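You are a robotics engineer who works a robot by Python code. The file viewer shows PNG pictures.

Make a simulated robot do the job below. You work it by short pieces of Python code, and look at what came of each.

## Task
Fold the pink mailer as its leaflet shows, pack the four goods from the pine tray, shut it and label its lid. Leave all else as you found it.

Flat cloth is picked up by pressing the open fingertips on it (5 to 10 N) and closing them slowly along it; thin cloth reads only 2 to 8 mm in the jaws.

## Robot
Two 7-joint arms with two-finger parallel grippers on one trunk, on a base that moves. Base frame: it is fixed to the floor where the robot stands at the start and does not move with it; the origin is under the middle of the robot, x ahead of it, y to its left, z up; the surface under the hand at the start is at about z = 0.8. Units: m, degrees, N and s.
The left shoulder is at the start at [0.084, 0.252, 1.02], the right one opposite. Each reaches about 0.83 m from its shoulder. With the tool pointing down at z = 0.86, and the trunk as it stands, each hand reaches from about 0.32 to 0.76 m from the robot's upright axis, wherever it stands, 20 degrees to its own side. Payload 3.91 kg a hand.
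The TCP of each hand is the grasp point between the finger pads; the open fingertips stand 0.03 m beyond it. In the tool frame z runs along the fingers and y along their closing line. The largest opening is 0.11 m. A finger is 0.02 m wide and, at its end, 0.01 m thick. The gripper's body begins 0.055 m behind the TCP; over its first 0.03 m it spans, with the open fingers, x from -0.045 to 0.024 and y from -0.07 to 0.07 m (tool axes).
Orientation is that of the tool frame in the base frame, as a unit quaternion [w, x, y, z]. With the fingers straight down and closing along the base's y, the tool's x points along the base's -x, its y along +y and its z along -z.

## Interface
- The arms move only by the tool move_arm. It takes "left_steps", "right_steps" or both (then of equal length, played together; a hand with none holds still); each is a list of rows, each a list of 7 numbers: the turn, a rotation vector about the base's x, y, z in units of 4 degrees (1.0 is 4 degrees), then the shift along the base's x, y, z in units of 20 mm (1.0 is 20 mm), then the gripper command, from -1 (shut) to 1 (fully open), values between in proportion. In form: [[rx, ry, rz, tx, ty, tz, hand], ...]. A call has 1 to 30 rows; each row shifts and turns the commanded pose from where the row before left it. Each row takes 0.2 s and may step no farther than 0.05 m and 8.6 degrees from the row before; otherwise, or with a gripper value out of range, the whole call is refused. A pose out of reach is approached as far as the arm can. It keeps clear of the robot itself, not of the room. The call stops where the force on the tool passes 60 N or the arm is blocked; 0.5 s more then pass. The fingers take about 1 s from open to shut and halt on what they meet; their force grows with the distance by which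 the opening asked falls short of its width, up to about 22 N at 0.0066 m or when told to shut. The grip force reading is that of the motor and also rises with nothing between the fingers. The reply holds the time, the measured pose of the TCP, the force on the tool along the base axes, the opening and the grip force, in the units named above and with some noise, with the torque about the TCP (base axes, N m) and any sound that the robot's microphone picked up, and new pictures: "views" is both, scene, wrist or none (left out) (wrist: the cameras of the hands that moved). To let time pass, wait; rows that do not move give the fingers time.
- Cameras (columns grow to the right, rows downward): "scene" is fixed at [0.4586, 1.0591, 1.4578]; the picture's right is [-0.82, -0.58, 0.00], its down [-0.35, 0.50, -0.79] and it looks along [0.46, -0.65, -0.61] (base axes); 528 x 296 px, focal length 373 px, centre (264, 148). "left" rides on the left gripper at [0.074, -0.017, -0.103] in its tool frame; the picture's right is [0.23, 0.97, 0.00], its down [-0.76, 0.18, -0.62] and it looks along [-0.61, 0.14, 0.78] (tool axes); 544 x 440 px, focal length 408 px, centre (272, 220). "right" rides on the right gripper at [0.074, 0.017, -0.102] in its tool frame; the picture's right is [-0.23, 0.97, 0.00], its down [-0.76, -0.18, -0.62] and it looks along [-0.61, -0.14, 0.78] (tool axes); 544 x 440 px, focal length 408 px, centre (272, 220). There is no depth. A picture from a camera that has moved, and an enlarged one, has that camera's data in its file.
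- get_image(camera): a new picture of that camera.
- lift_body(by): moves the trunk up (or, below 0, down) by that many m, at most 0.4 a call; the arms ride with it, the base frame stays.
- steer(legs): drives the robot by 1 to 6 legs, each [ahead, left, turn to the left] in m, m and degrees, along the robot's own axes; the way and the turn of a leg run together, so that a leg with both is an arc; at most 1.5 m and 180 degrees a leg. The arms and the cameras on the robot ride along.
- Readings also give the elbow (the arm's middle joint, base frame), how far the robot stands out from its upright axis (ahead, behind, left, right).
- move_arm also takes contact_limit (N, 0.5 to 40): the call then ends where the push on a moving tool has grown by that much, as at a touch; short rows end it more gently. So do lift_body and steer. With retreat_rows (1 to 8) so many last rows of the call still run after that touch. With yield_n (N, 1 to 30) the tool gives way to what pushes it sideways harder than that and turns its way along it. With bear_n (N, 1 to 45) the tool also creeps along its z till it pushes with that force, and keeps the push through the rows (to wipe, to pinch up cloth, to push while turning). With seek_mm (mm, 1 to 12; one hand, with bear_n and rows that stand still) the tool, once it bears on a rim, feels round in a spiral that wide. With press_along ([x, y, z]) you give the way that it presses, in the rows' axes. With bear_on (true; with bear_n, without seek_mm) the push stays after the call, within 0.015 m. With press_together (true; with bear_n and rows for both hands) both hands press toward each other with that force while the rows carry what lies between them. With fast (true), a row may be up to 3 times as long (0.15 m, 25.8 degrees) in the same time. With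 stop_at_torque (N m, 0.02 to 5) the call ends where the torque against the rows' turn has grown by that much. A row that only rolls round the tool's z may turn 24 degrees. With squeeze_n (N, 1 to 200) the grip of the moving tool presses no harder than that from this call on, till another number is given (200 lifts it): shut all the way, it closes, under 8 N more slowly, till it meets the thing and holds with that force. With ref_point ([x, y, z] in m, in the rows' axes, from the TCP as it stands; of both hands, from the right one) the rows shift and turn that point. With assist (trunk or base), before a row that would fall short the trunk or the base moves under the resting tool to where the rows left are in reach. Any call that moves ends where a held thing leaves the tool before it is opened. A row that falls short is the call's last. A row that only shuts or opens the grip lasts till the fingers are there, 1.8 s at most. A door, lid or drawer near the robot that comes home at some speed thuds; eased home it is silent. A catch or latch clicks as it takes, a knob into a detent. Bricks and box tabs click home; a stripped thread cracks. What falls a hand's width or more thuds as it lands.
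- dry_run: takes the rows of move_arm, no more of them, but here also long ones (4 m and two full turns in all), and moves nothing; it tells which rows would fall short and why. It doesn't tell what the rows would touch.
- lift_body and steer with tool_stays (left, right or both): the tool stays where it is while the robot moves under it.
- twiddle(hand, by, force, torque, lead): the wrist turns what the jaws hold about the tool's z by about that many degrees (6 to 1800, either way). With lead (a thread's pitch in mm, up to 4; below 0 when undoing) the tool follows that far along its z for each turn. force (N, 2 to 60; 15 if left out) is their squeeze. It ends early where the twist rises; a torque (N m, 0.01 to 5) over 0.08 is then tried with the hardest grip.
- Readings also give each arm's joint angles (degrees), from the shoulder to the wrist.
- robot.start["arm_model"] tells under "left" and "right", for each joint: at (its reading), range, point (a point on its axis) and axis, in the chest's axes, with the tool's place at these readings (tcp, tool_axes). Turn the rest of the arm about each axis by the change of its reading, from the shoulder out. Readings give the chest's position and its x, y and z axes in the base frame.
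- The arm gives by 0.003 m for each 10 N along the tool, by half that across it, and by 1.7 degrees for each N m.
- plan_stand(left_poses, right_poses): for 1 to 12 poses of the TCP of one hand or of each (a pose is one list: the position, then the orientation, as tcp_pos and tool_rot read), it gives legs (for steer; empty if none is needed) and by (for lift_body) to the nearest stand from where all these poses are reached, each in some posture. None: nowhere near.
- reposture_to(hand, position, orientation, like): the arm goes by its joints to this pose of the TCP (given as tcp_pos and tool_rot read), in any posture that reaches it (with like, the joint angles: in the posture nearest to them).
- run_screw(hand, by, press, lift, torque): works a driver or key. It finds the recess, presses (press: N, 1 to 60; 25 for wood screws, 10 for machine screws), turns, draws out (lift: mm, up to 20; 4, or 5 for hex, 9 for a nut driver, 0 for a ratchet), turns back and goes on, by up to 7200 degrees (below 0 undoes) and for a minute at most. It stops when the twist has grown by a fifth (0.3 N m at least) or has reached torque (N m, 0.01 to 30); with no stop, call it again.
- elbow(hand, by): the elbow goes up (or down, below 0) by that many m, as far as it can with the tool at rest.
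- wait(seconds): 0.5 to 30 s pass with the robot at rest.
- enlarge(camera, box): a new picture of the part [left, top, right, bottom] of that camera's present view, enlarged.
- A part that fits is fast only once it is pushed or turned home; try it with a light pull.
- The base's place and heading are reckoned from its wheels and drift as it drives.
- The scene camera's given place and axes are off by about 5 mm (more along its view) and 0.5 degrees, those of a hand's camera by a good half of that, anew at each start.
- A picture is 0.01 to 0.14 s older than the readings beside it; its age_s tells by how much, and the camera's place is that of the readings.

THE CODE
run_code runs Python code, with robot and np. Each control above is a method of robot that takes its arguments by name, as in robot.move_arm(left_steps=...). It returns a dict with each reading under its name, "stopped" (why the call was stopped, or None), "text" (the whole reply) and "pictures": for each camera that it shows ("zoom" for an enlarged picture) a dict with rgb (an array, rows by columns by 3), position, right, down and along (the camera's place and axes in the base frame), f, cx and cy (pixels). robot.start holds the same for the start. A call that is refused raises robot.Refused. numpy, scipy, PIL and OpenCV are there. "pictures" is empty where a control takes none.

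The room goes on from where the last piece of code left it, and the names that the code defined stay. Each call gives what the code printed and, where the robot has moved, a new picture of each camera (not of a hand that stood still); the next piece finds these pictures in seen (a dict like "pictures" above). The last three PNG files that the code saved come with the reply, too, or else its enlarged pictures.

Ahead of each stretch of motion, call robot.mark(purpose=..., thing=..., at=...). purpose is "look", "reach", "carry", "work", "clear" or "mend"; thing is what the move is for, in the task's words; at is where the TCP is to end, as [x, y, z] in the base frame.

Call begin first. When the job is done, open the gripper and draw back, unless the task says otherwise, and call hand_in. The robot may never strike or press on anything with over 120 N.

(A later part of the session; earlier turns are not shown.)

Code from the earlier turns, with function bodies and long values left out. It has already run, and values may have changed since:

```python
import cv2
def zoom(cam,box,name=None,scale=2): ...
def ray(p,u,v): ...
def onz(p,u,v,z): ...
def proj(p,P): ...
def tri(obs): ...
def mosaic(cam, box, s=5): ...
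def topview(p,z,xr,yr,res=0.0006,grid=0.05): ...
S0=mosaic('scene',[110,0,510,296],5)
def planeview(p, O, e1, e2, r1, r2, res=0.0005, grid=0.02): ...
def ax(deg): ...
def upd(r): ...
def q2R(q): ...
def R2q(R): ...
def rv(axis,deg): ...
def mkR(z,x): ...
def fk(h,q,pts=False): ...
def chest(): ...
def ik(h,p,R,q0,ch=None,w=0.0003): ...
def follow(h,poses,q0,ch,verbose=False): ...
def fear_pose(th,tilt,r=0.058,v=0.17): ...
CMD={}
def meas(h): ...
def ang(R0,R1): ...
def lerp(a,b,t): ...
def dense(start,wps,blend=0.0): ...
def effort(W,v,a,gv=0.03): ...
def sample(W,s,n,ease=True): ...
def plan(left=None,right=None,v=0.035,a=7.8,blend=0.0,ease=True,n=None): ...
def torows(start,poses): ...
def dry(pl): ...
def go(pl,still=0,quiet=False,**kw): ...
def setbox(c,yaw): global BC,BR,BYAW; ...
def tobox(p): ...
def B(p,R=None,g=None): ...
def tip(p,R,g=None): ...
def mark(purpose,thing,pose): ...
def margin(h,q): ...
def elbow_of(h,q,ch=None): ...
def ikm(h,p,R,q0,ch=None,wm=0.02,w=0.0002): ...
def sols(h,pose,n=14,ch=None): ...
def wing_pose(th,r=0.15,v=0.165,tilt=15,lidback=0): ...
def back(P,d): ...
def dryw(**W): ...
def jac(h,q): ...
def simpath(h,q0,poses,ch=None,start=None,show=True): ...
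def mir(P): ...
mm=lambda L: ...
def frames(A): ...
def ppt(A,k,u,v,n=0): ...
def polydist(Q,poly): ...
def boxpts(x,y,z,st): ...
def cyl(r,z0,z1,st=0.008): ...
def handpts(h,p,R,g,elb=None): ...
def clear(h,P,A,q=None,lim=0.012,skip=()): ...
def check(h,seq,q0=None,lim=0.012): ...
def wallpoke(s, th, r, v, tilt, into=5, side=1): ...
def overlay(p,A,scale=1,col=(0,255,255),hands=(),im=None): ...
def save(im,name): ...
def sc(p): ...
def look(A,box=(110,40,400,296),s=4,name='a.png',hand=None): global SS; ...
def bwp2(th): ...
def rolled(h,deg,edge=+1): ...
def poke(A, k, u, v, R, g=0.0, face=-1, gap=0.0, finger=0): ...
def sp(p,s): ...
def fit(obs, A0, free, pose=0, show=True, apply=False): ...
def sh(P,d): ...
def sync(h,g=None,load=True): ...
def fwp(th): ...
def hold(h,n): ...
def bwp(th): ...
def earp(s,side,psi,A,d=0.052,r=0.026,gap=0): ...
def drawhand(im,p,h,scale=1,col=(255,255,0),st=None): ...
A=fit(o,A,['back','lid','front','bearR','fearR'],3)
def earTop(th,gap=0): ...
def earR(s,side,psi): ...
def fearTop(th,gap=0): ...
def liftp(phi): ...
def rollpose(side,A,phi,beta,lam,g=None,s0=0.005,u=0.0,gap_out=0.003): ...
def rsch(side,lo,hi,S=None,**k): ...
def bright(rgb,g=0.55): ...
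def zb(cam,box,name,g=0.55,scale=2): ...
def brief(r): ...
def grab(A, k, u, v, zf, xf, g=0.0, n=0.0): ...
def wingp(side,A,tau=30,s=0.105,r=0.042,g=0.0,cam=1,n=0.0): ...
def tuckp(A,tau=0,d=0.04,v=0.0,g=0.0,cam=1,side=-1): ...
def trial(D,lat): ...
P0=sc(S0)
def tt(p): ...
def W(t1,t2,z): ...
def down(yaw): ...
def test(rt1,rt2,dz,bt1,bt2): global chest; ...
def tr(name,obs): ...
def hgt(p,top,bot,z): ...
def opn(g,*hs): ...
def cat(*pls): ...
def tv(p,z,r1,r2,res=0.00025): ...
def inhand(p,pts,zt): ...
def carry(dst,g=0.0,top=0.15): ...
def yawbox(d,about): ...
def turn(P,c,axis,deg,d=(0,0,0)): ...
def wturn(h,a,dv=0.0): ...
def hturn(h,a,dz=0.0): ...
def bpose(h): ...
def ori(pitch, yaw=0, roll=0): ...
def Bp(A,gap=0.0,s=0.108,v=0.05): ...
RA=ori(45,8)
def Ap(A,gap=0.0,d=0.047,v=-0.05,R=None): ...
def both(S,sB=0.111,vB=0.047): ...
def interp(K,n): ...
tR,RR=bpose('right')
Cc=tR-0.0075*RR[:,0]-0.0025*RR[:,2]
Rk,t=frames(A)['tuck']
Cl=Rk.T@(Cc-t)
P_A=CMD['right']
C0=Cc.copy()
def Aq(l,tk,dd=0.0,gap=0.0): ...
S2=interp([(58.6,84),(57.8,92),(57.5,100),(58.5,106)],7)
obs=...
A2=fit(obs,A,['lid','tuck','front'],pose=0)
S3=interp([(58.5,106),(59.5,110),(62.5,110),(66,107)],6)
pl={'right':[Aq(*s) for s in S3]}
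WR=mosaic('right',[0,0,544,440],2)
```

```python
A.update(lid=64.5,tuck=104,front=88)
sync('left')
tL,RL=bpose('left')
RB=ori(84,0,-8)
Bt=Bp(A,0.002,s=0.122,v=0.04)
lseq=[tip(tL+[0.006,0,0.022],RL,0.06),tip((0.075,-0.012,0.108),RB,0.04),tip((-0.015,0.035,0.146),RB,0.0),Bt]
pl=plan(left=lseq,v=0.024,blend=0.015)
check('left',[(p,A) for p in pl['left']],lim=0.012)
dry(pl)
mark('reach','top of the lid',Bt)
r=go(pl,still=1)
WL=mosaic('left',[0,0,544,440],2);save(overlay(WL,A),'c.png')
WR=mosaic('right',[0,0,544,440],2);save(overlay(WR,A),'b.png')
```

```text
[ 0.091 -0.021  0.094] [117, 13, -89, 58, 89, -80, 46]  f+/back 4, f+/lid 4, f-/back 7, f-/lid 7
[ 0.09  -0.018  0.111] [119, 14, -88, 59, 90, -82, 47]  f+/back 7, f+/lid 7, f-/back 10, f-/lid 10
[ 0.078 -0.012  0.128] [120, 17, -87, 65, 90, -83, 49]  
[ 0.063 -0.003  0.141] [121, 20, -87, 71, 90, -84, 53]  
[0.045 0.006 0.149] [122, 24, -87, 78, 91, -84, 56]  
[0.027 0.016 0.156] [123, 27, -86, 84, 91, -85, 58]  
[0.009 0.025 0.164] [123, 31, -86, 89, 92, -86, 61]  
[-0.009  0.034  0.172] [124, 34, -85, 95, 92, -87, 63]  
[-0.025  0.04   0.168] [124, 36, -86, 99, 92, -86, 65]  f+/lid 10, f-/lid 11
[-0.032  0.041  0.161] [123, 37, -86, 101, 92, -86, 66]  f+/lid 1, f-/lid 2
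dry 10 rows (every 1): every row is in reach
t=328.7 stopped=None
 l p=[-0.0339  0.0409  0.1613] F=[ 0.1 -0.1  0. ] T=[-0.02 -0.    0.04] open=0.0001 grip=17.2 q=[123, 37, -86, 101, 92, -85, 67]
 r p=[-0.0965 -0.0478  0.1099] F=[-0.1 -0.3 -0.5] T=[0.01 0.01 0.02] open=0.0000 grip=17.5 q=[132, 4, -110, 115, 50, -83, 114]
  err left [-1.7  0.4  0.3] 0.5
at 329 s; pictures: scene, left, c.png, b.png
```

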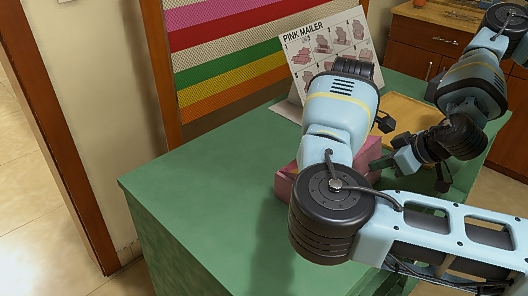

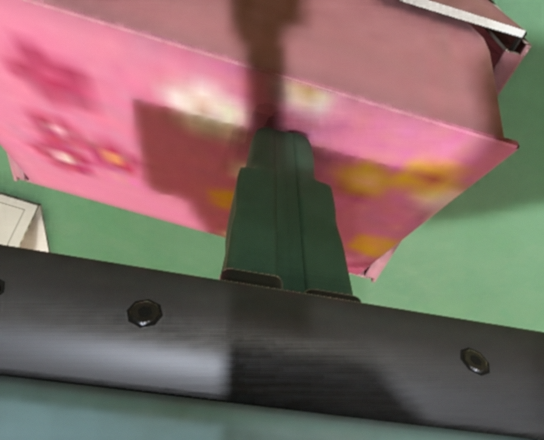

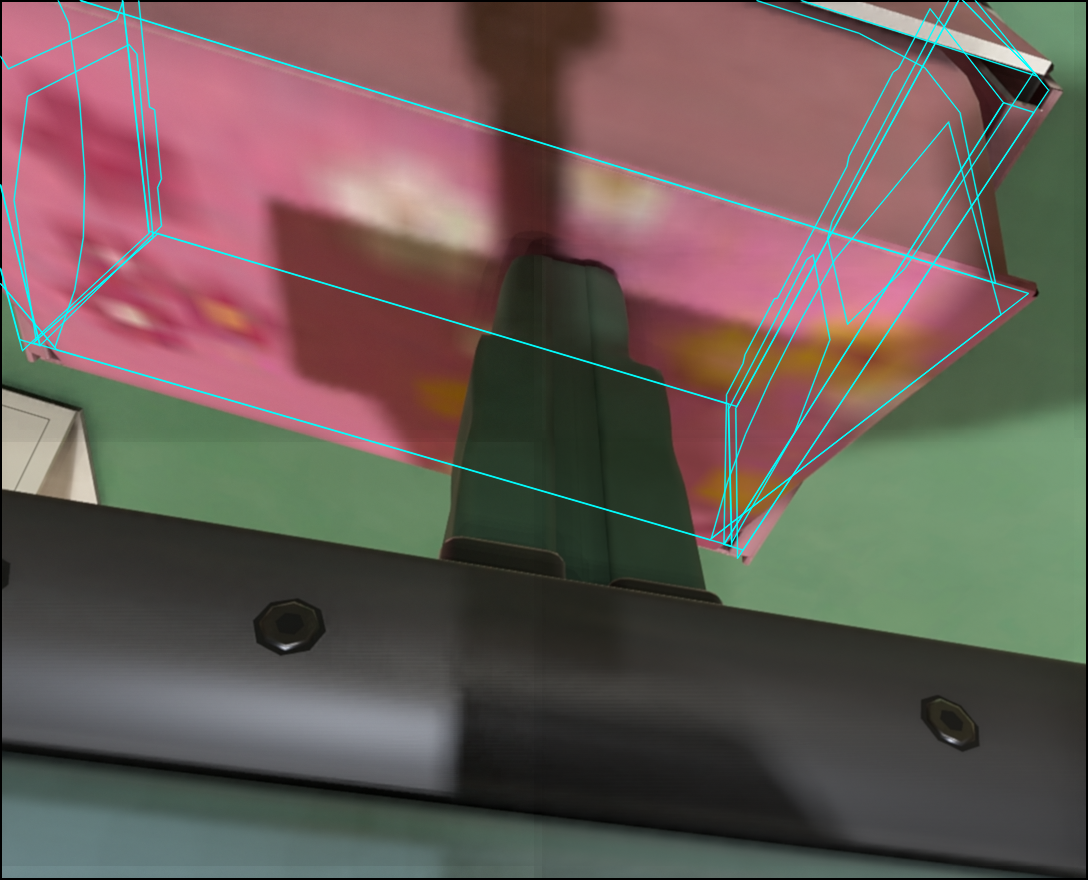

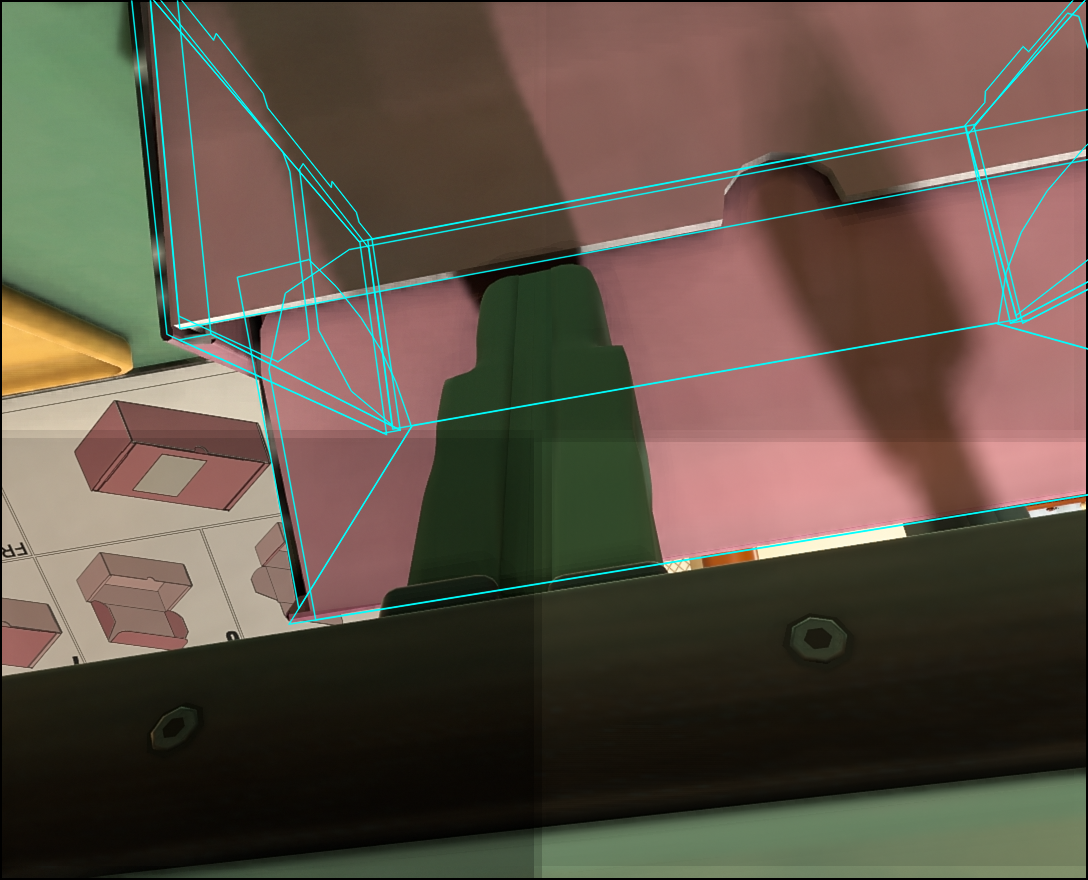

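```python
setbox(BC+BR@np.array([0.002,0.0005,0]),BYAW)
sync('left');sync('right')
pr=[sh(back(CMD['right'],0.02),(-0.004,0,0)),sh(back(CMD['right'],0.05),(0.0,-0.03,0))]
pl=plan(left=[Bp(dict(A,lid=l),0.0,s=0.124,v=0.04) for l in np.linspace(65,86,8)],right=pr,v=0.006)
print(len(pl['left']));dry(pl)
mark('work','lid of the mailer',pl['left'][-1])
r=go(pl,still=2)
A.update(lid=86,tuck=91,wingL=89,wingR=89)
WL=mosaic('left',[0,0,544,440],2);save(overlay(WL,A),'c.png')
WR=mosaic('right',[0,0,544,440],2);save(overlay(WR,A),'b.png')
look(A,box=(260,80,440,240),s=6)
```

```text
13
dry 13 rows (every 1): every row is in reach
t=331.7 stopped=None
 l p=[-0.0497  0.0387  0.1141] F=[ 1.3 -1.5  2.5] T=[-0.04 -0.02  0.  ] open=0.0001 grip=17.5 q=[119, 38, -89, 105, 87, -81, 69]
 r p=[-0.1355 -0.0809  0.1445] F=[-0.1 -0.4 -0.3] T=[0.02 0.02 0.01] open=0.0000 grip=17.4 q=[136, 9, -107, 126, 53, -87, 118]
  err left [-0.6 -1.6 -0.7] 0.2
  err right [-1.9  0.8 -0.9] 0.1
at 332 s; pictures: scene, right, left, c.png, b.png, a.png
```

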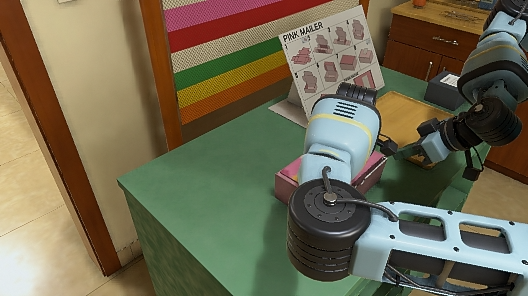

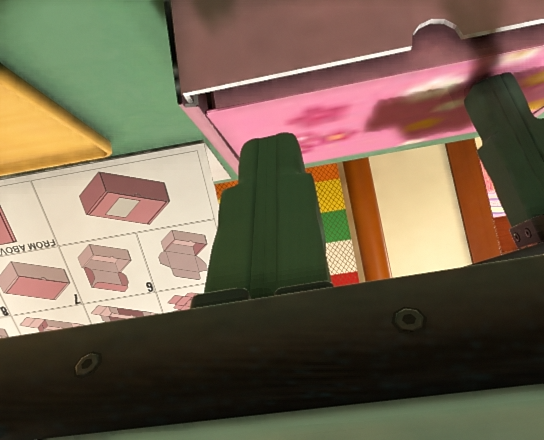

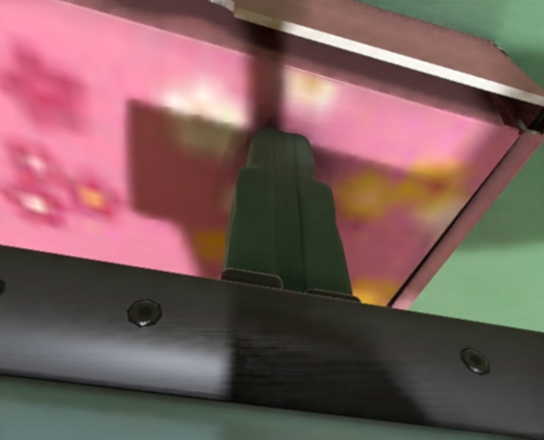

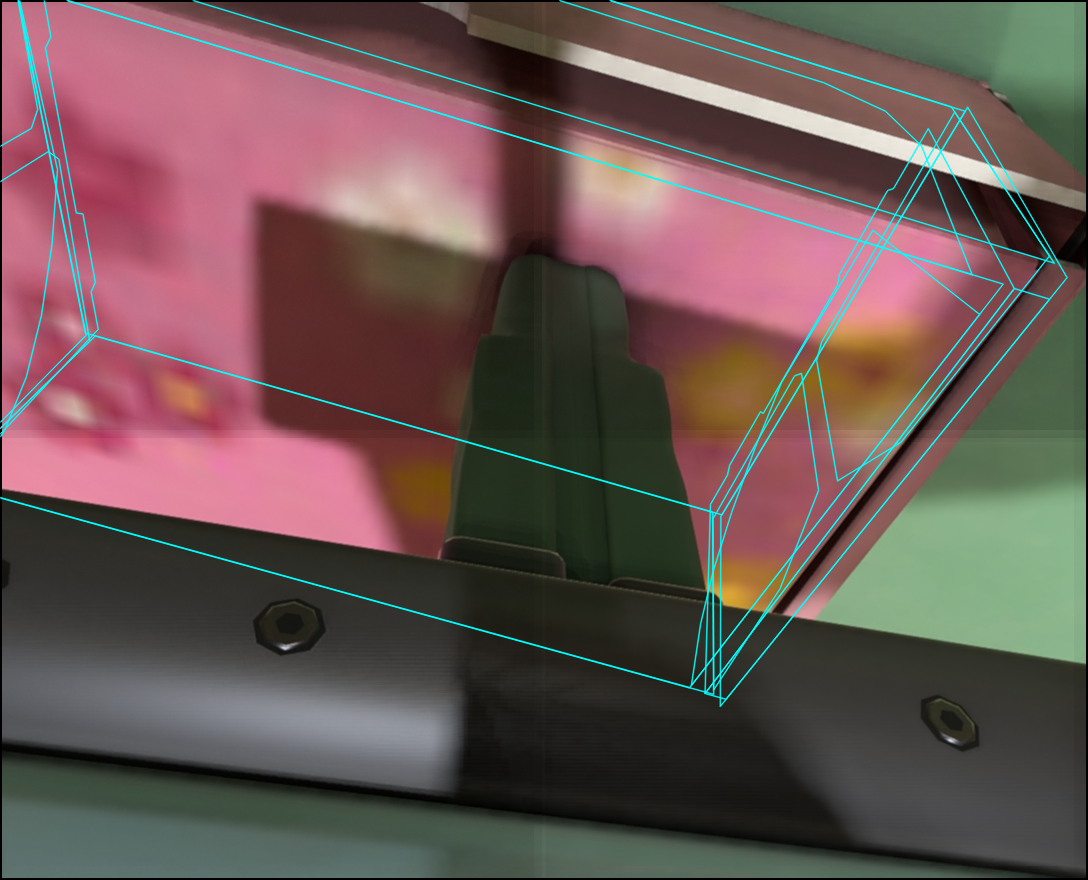

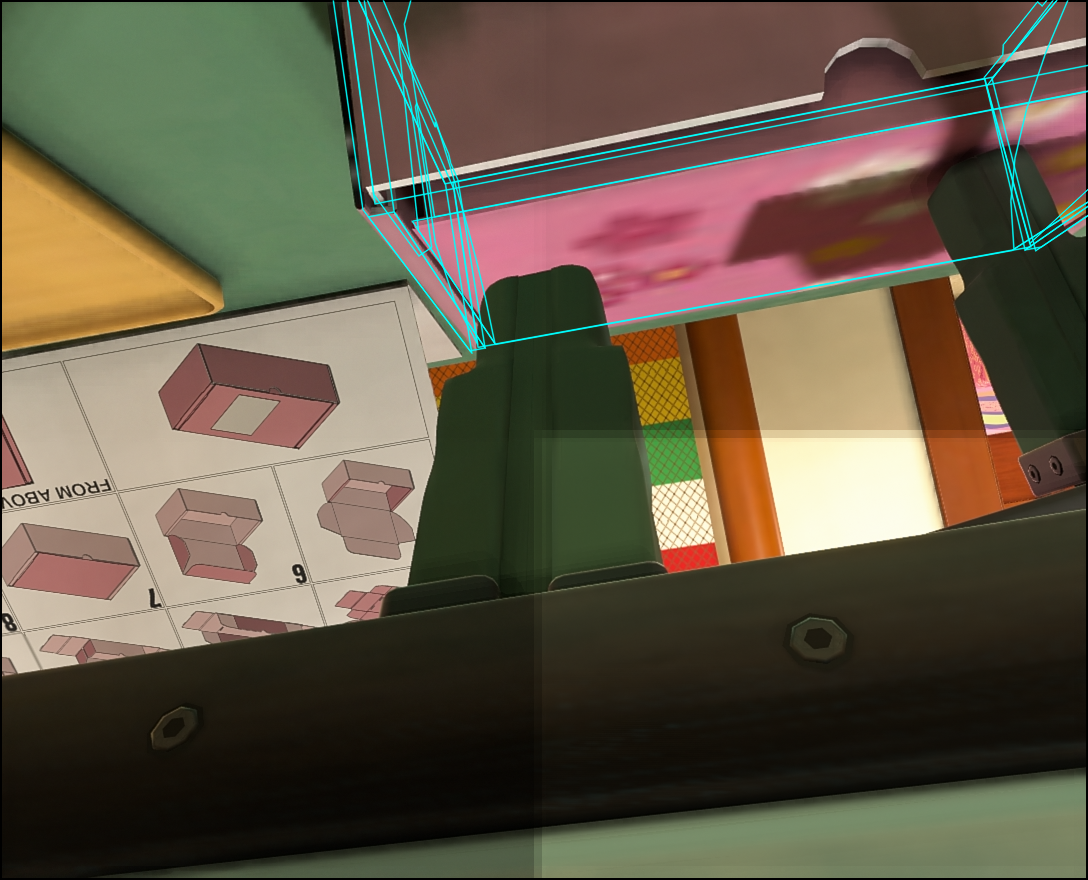

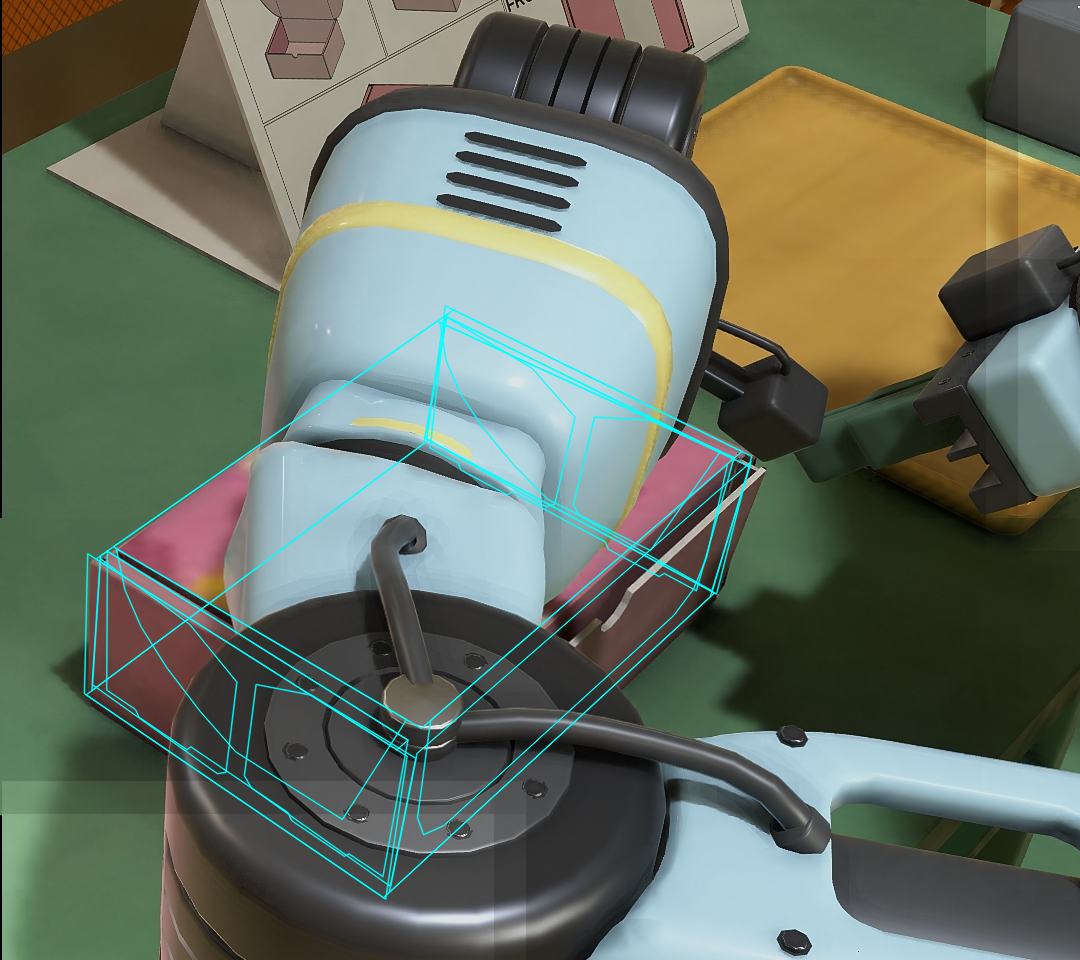

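```python
obs=[(WR,'front',-153.5,-115,367,188,-1.5),(WR,'front',-153.5,0,873,82,-1.5),(WR,'lid',301.5,-107.5,413,224,-1.5),(WR,'sideR',-77.5,-195.5,358,208,-1.5),(WR,'sideR',77.5,-195.5,470,352,-1.5),
(SS,'front',-153.5,-115,766,470,-1.5),(SS,'sideL',77.5,195.5,91,560,-1.5),(SS,'sideL',77.5,118.5,88,697,-1.5),(SS,'sideR',-77.5,-195.5,757,457,-1.5),(WL,'lid',301.5,107.5,1037,258,-1.5),(WL,'base',-76.5,115,985,85,-1.5)]
A2=fit(obs,A,['lid','front'],pose=3)
print(bpose('left')[0],bpose('right')[0])
zb('right',[140,60,280,170],'a.png',g=0.7)
```

```text
{'back': 92.0, 'front': 85.7, 'fearR': 90.0, 'fearL': 90.0, 'sideL': 90.0, 'lid': 85.9, 'bearL': 90.0, 'bearR': 90.0, 'wingL': 89.0, 'wingR': 89.0, 'sideR': 90.0, 'spineR': 90.0, 'innerR': 90.0, 'spineL': 90.0, 'innerL': 90.0, 'tuck': 91.0} pose(u,v,yaw,w) [-4.8  2.   0.7] res [  2.  -0.   5.   3.   2.  -2.  -1.  -4.   4.  -1.   1.   2.   1.   6.   0.  10.   3.   3.  -1.   3. -15.  -5.]
[-0.0465  0.0346  0.0846] [-0.1145 -0.0791  0.1232]
at 332 s; pictures: a.png
```

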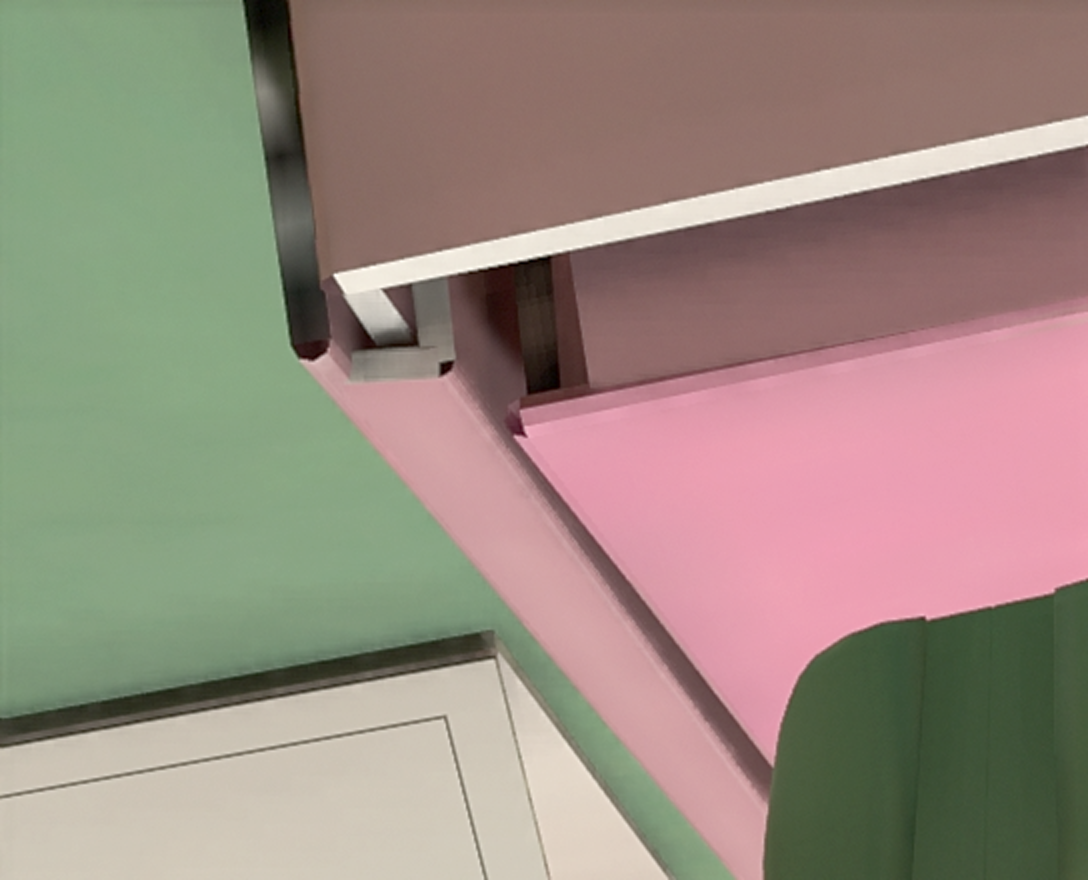

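```python
A=fit(obs,A,['lid','front'],pose=3,apply=True,show=False)
pl={'left':[sh(CMD['left'],(0,0,-0.002*i)) for i in range(1,6)]}
mark('work','lid of the mailer',pl['left'][-1])
r=go(pl,contact_limit=5)
print(bpose('left')[0])
A.update(lid=88.5,tuck=89)
WR=mosaic('right',[0,0,544,440],2);save(overlay(WR,A),'b.png')
zb('right',[140,60,280,170],'a.png',g=0.7)
```

```text
t=333.0 stopped=None
 l p=[-0.0426  0.0392  0.1059] F=[ 0.9 -2.   3.5] T=[-0.04  0.02  0.05] open=0.0001 grip=17.1 q=[118, 38, -89, 105, 86, -80, 69]
 r p=[-0.1319 -0.0814  0.1445] F=[-0.9  0.1  0.3] T=[-0.04  0.01  0.  ] open=0.0000 grip=17.0 q=[136, 9, -107, 126, 53, -87, 118]
  err left [1.6 0.1 1.1] 0.2
[-0.0394  0.035   0.0764]
at 333 s; pictures: scene, left, b.png, a.png
```

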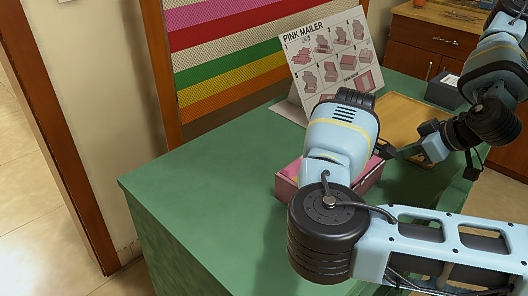

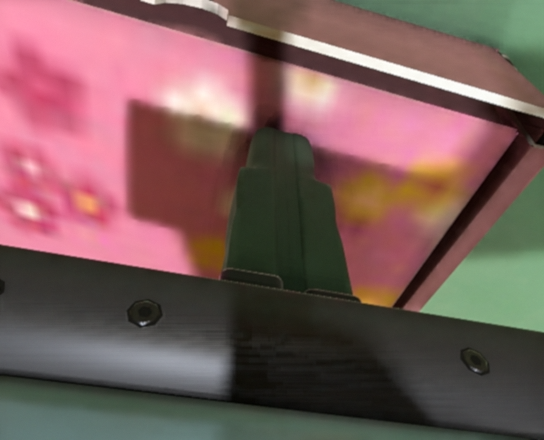

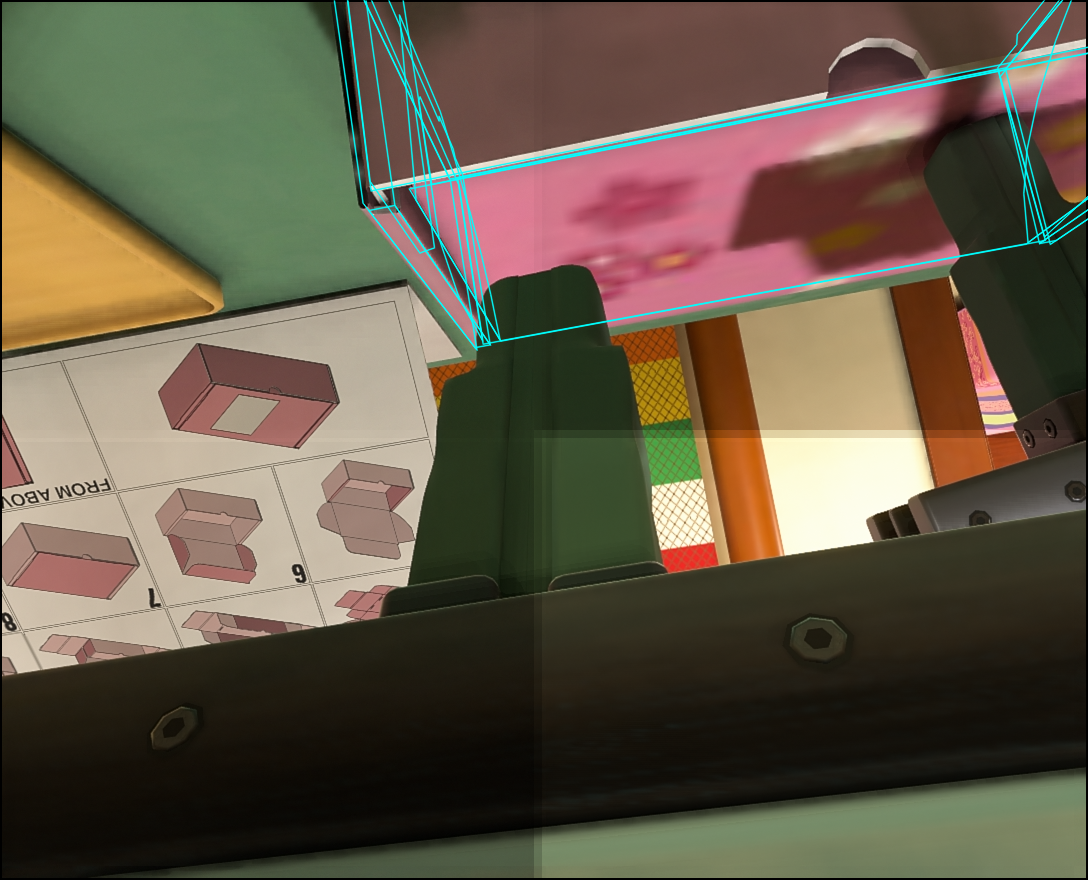

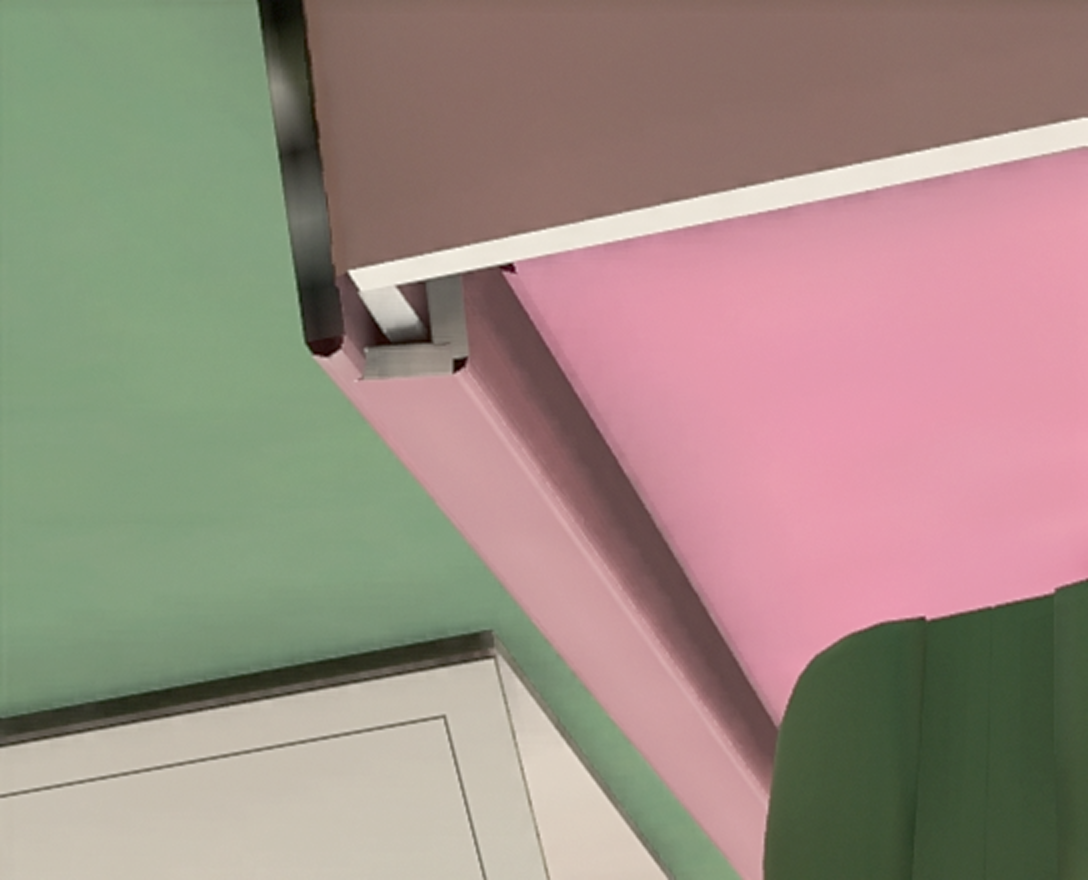

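```python
Pw=poke(dict(A,front=85.7),'front',-0.0765-0.068,-0.055,RA,0.0,face=-1,gap=0.003)
pl=plan(right=[sh(Pw,(-0.008,-0.005,0.012)),Pw],v=0.02,blend=0.01)
check('right',[(p,A) for p in pl['right']],lim=0.012)
mark('work','front wall of the mailer',sh(Pw,(0.01,0,0)))
r=go(pl)
r=go({'right':[sh(Pw,(0.0035*i,0,0)) for i in range(1,4)]},contact_limit=3.5)
print(bpose('right')[0])
WL=mosaic('left',[0,0,544,440],2);save(overlay(WL,dict(A,front=90)),'c.png')
WR=mosaic('right',[0,0,544,440],2);save(WR['rgb'],'b.png')
```

```text
[-0.128 -0.078  0.138] [135, 8, -108, 126, 52, -86, 117]  
[-0.126 -0.072  0.123] [134, 7, -109, 124, 50, -85, 117]  
[-0.124 -0.064  0.106] [132, 6, -111, 123, 47, -84, 117]  
[-0.119 -0.058  0.092] [130, 5, -112, 121, 45, -83, 117]  f+/front 7, f-/front 6
[-0.114 -0.055  0.085] [130, 4, -113, 119, 44, -82, 116]  f+/front 3, f+/lid 11, f+/tuck 10, f-/front 2, f-/lid 10, f-/tuck 8
t=334.4 stopped=None
 l p=[-0.0426  0.0395  0.1057] F=[ 0.2 -1.1  2.9] T=[ 0.02  0.03 -0.02] open=0.0001 grip=17.4 q=[118, 38, -90, 105, 86, -80, 69]
 r p=[-0.1153 -0.0568  0.0841] F=[0.4 0.4 0.9] T=[ 0.    0.   -0.01] open=0.0000 grip=17.6 q=[129, 5, -113, 119, 44, -82, 116]
  err right [-1.3 -1.7 -0.7] 0.3
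t=335.7 stopped=stopped in row 3 (right hand): the force on the tool changed by as much as was asked; the commanded pose now lies on the row's line, as far along as the tool got
 l p=[-0.0424  0.0397  0.1062] F=[-0.8  1.   1.4] T=[-0.04  0.    0.  ] open=0.0001 grip=17.1 q=[118, 38, -89, 105, 86, -80, 69]
 r p=[-0.109  -0.0554  0.0851] F=[-0.1  1.   1.2] T=[0.02 0.   0.  ] open=0.0000 grip=17.1 q=[129, 5, -113, 118, 44, -82, 115]
  err right [-5.2  0.3  0.3] 0.3
[-0.088  -0.0526  0.0638]
at 336 s; pictures: scene, right, c.png, b.png
```

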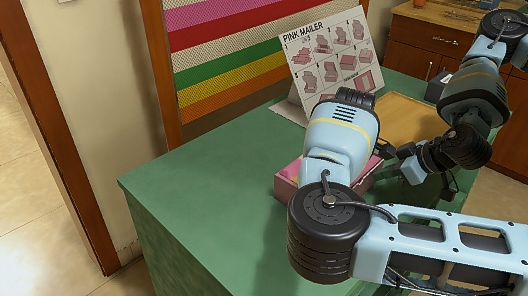

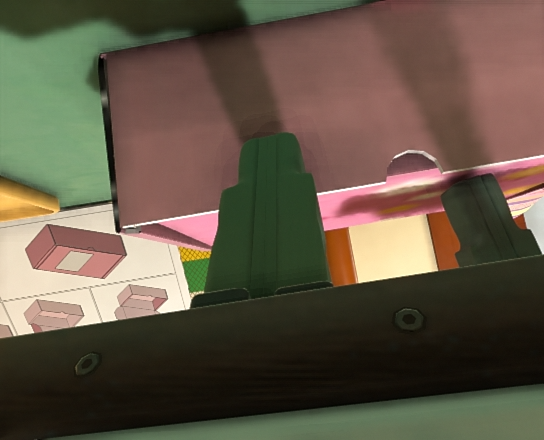

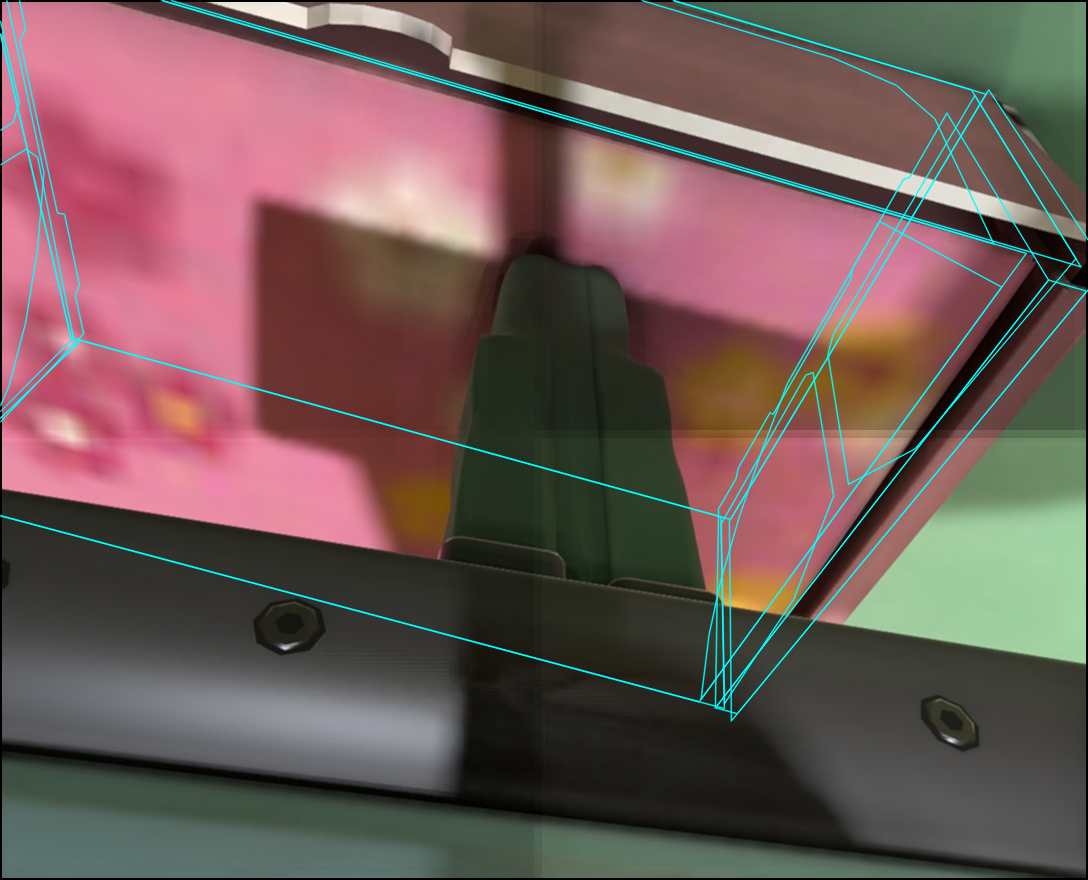

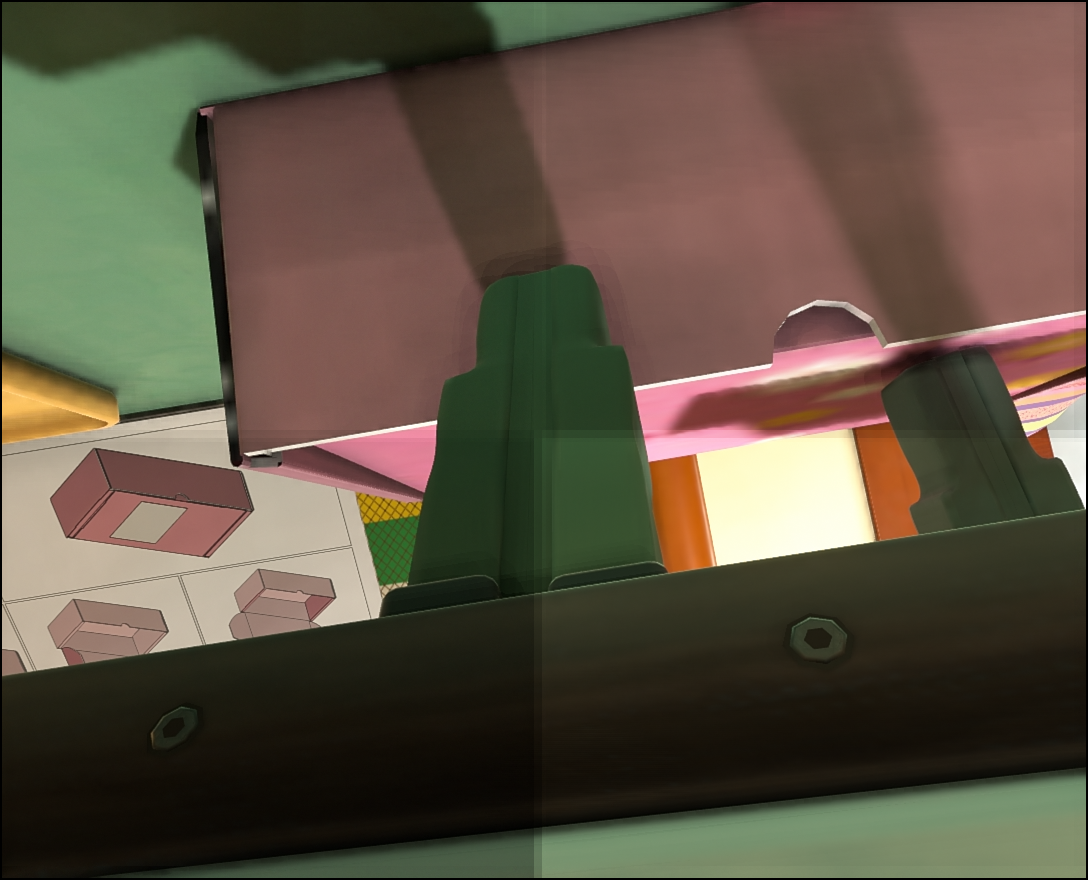

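```python
SD=sc(mosaic('scene',[405,60,495,120],6));SD2=sp(SD,2);SD2['rgb']=cv2.resize(bright(SD['rgb'],0.7),None,fx=2,fy=2,interpolation=cv2.INTER_CUBIC);save(SD2['rgb'],'a.png')
crop=cv2.resize(bright(S0['rgb'][335:565,1555:1885],0.6),None,fx=4,fy=4,interpolation=cv2.INTER_CUBIC);save(crop,'b.png')
PC=dict(P0);PC['f']=P0['f']*4;PC['cx']=(P0['cx']-1555)*4;PC['cy']=(P0['cy']-335)*4;PC['rgb']=crop
save(cv2.resize(S0['rgb'][335:500,1200:1345],None,fx=6,fy=6,interpolation=cv2.INTER_CUBIC),'c.png')
```

```text
at 336 s; pictures: a.png, b.png, c.png
```

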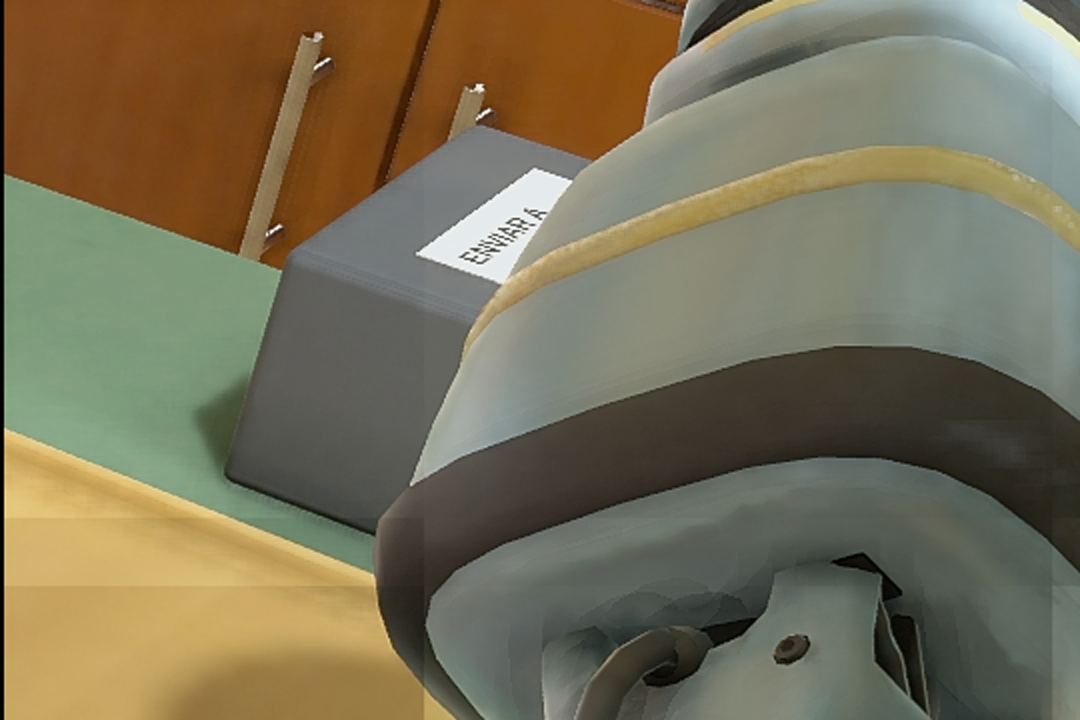

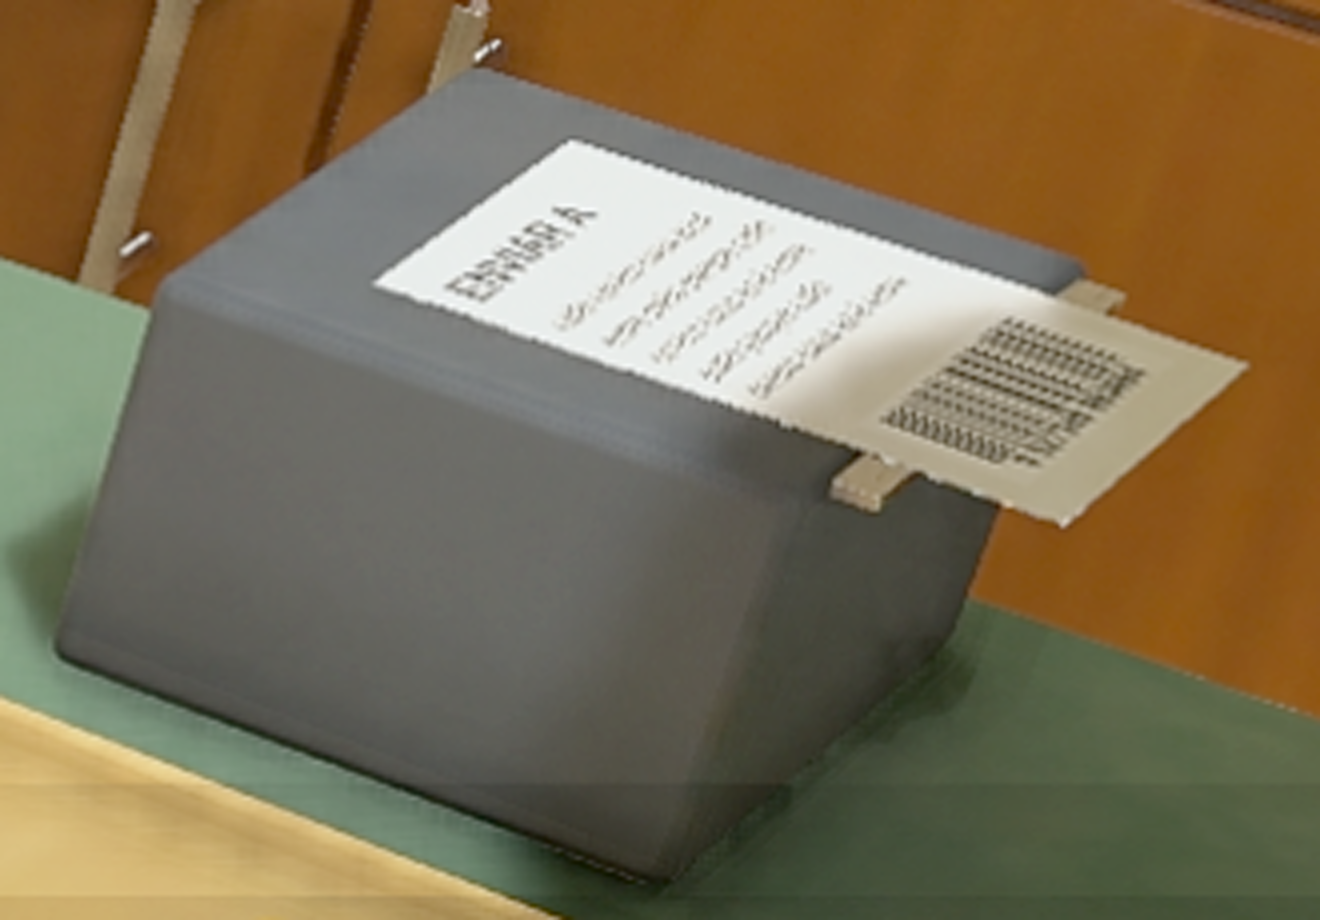

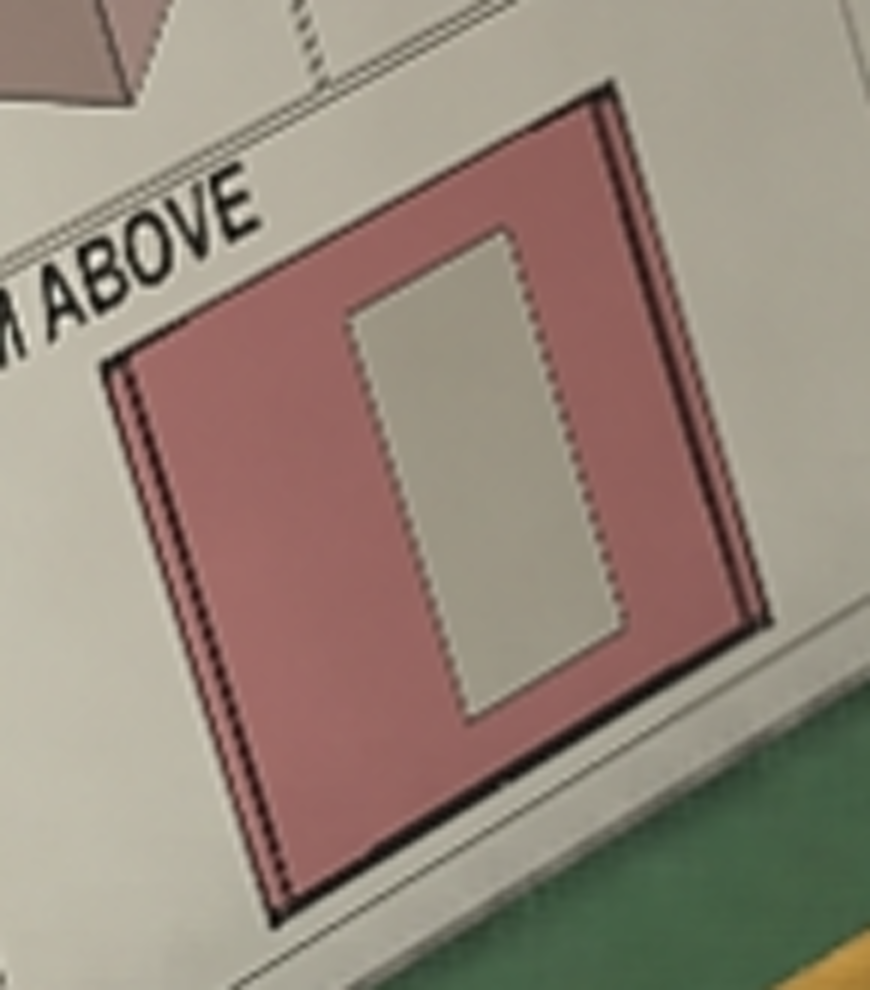

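```python
H=cv2.getPerspectiveTransform(np.float32([(103,366),(613,81),(772,622),(274,926)]),np.float32([(0.0775,0.119),(0.0775,-0.119),(-0.0775,-0.119),(-0.0775,0.119)]))
Lq=cv2.perspectiveTransform(np.float32([[(345,317),(506,226),(628,628),(470,723)]]),H)[0];print(np.round(Lq,4),Lq.mean(0))
b=onz(PC,52,662,0.8008);print('disp back-left',tt(b));b2=onz(PC,665,890,0.8008);print('front-left',tt(b2),tt(onz(PC,955,640,0.8008)))
for bb,top in((b,(160,280)),(b2,(800,490))):
    zs=np.linspace(0.83,0.92,901);e=[np.linalg.norm(proj(PC,np.r_[bb[:2],k])-top) for k in zs];print('top z',zs[np.argmin(e)],min(e))
for zl in (0.872,0.876,0.88):
    print(zl,[tt(onz(PC,*p,zl))[:2].tolist() for p in [(370,285),(572,138),(1250,365),(1064,527),(880,500),(1125,295),(835,480)]])
```

```text
[[ 0.057   0.0188]
 [ 0.0569 -0.0571]
 [-0.0576 -0.0582]
 [-0.0575  0.0176]] [-0.0003 -0.0198]
disp back-left [ 0.6793 -0.0626  0.8008]
front-left [ 0.5724 -0.0659  0.8008] [ 0.573  -0.1832  0.8008]
top z 0.8743 6.466840244342409
top z 0.8753 10.703057807008696
0.872 [[0.6564, -0.0908], [0.657, -0.1688], [0.542, -0.1683], [0.5413, -0.091], [0.5655, -0.0787], [0.5664, -0.1786], [0.5733, -0.08]]
0.876 [[0.6537, -0.0825], [0.6543, -0.16], [0.5401, -0.1595], [0.5394, -0.0828], [0.5634, -0.0705], [0.5643, -0.1698], [0.5711, -0.0719]]
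0.88 [[0.6509, -0.0743], [0.6515, -0.1513], [0.5381, -0.1508], [0.5374, -0.0745], [0.5613, -0.0624], [0.5621, -0.1609], [0.569, -0.0637]]
at 336 s; pictures: none, as the robot has not moved
```

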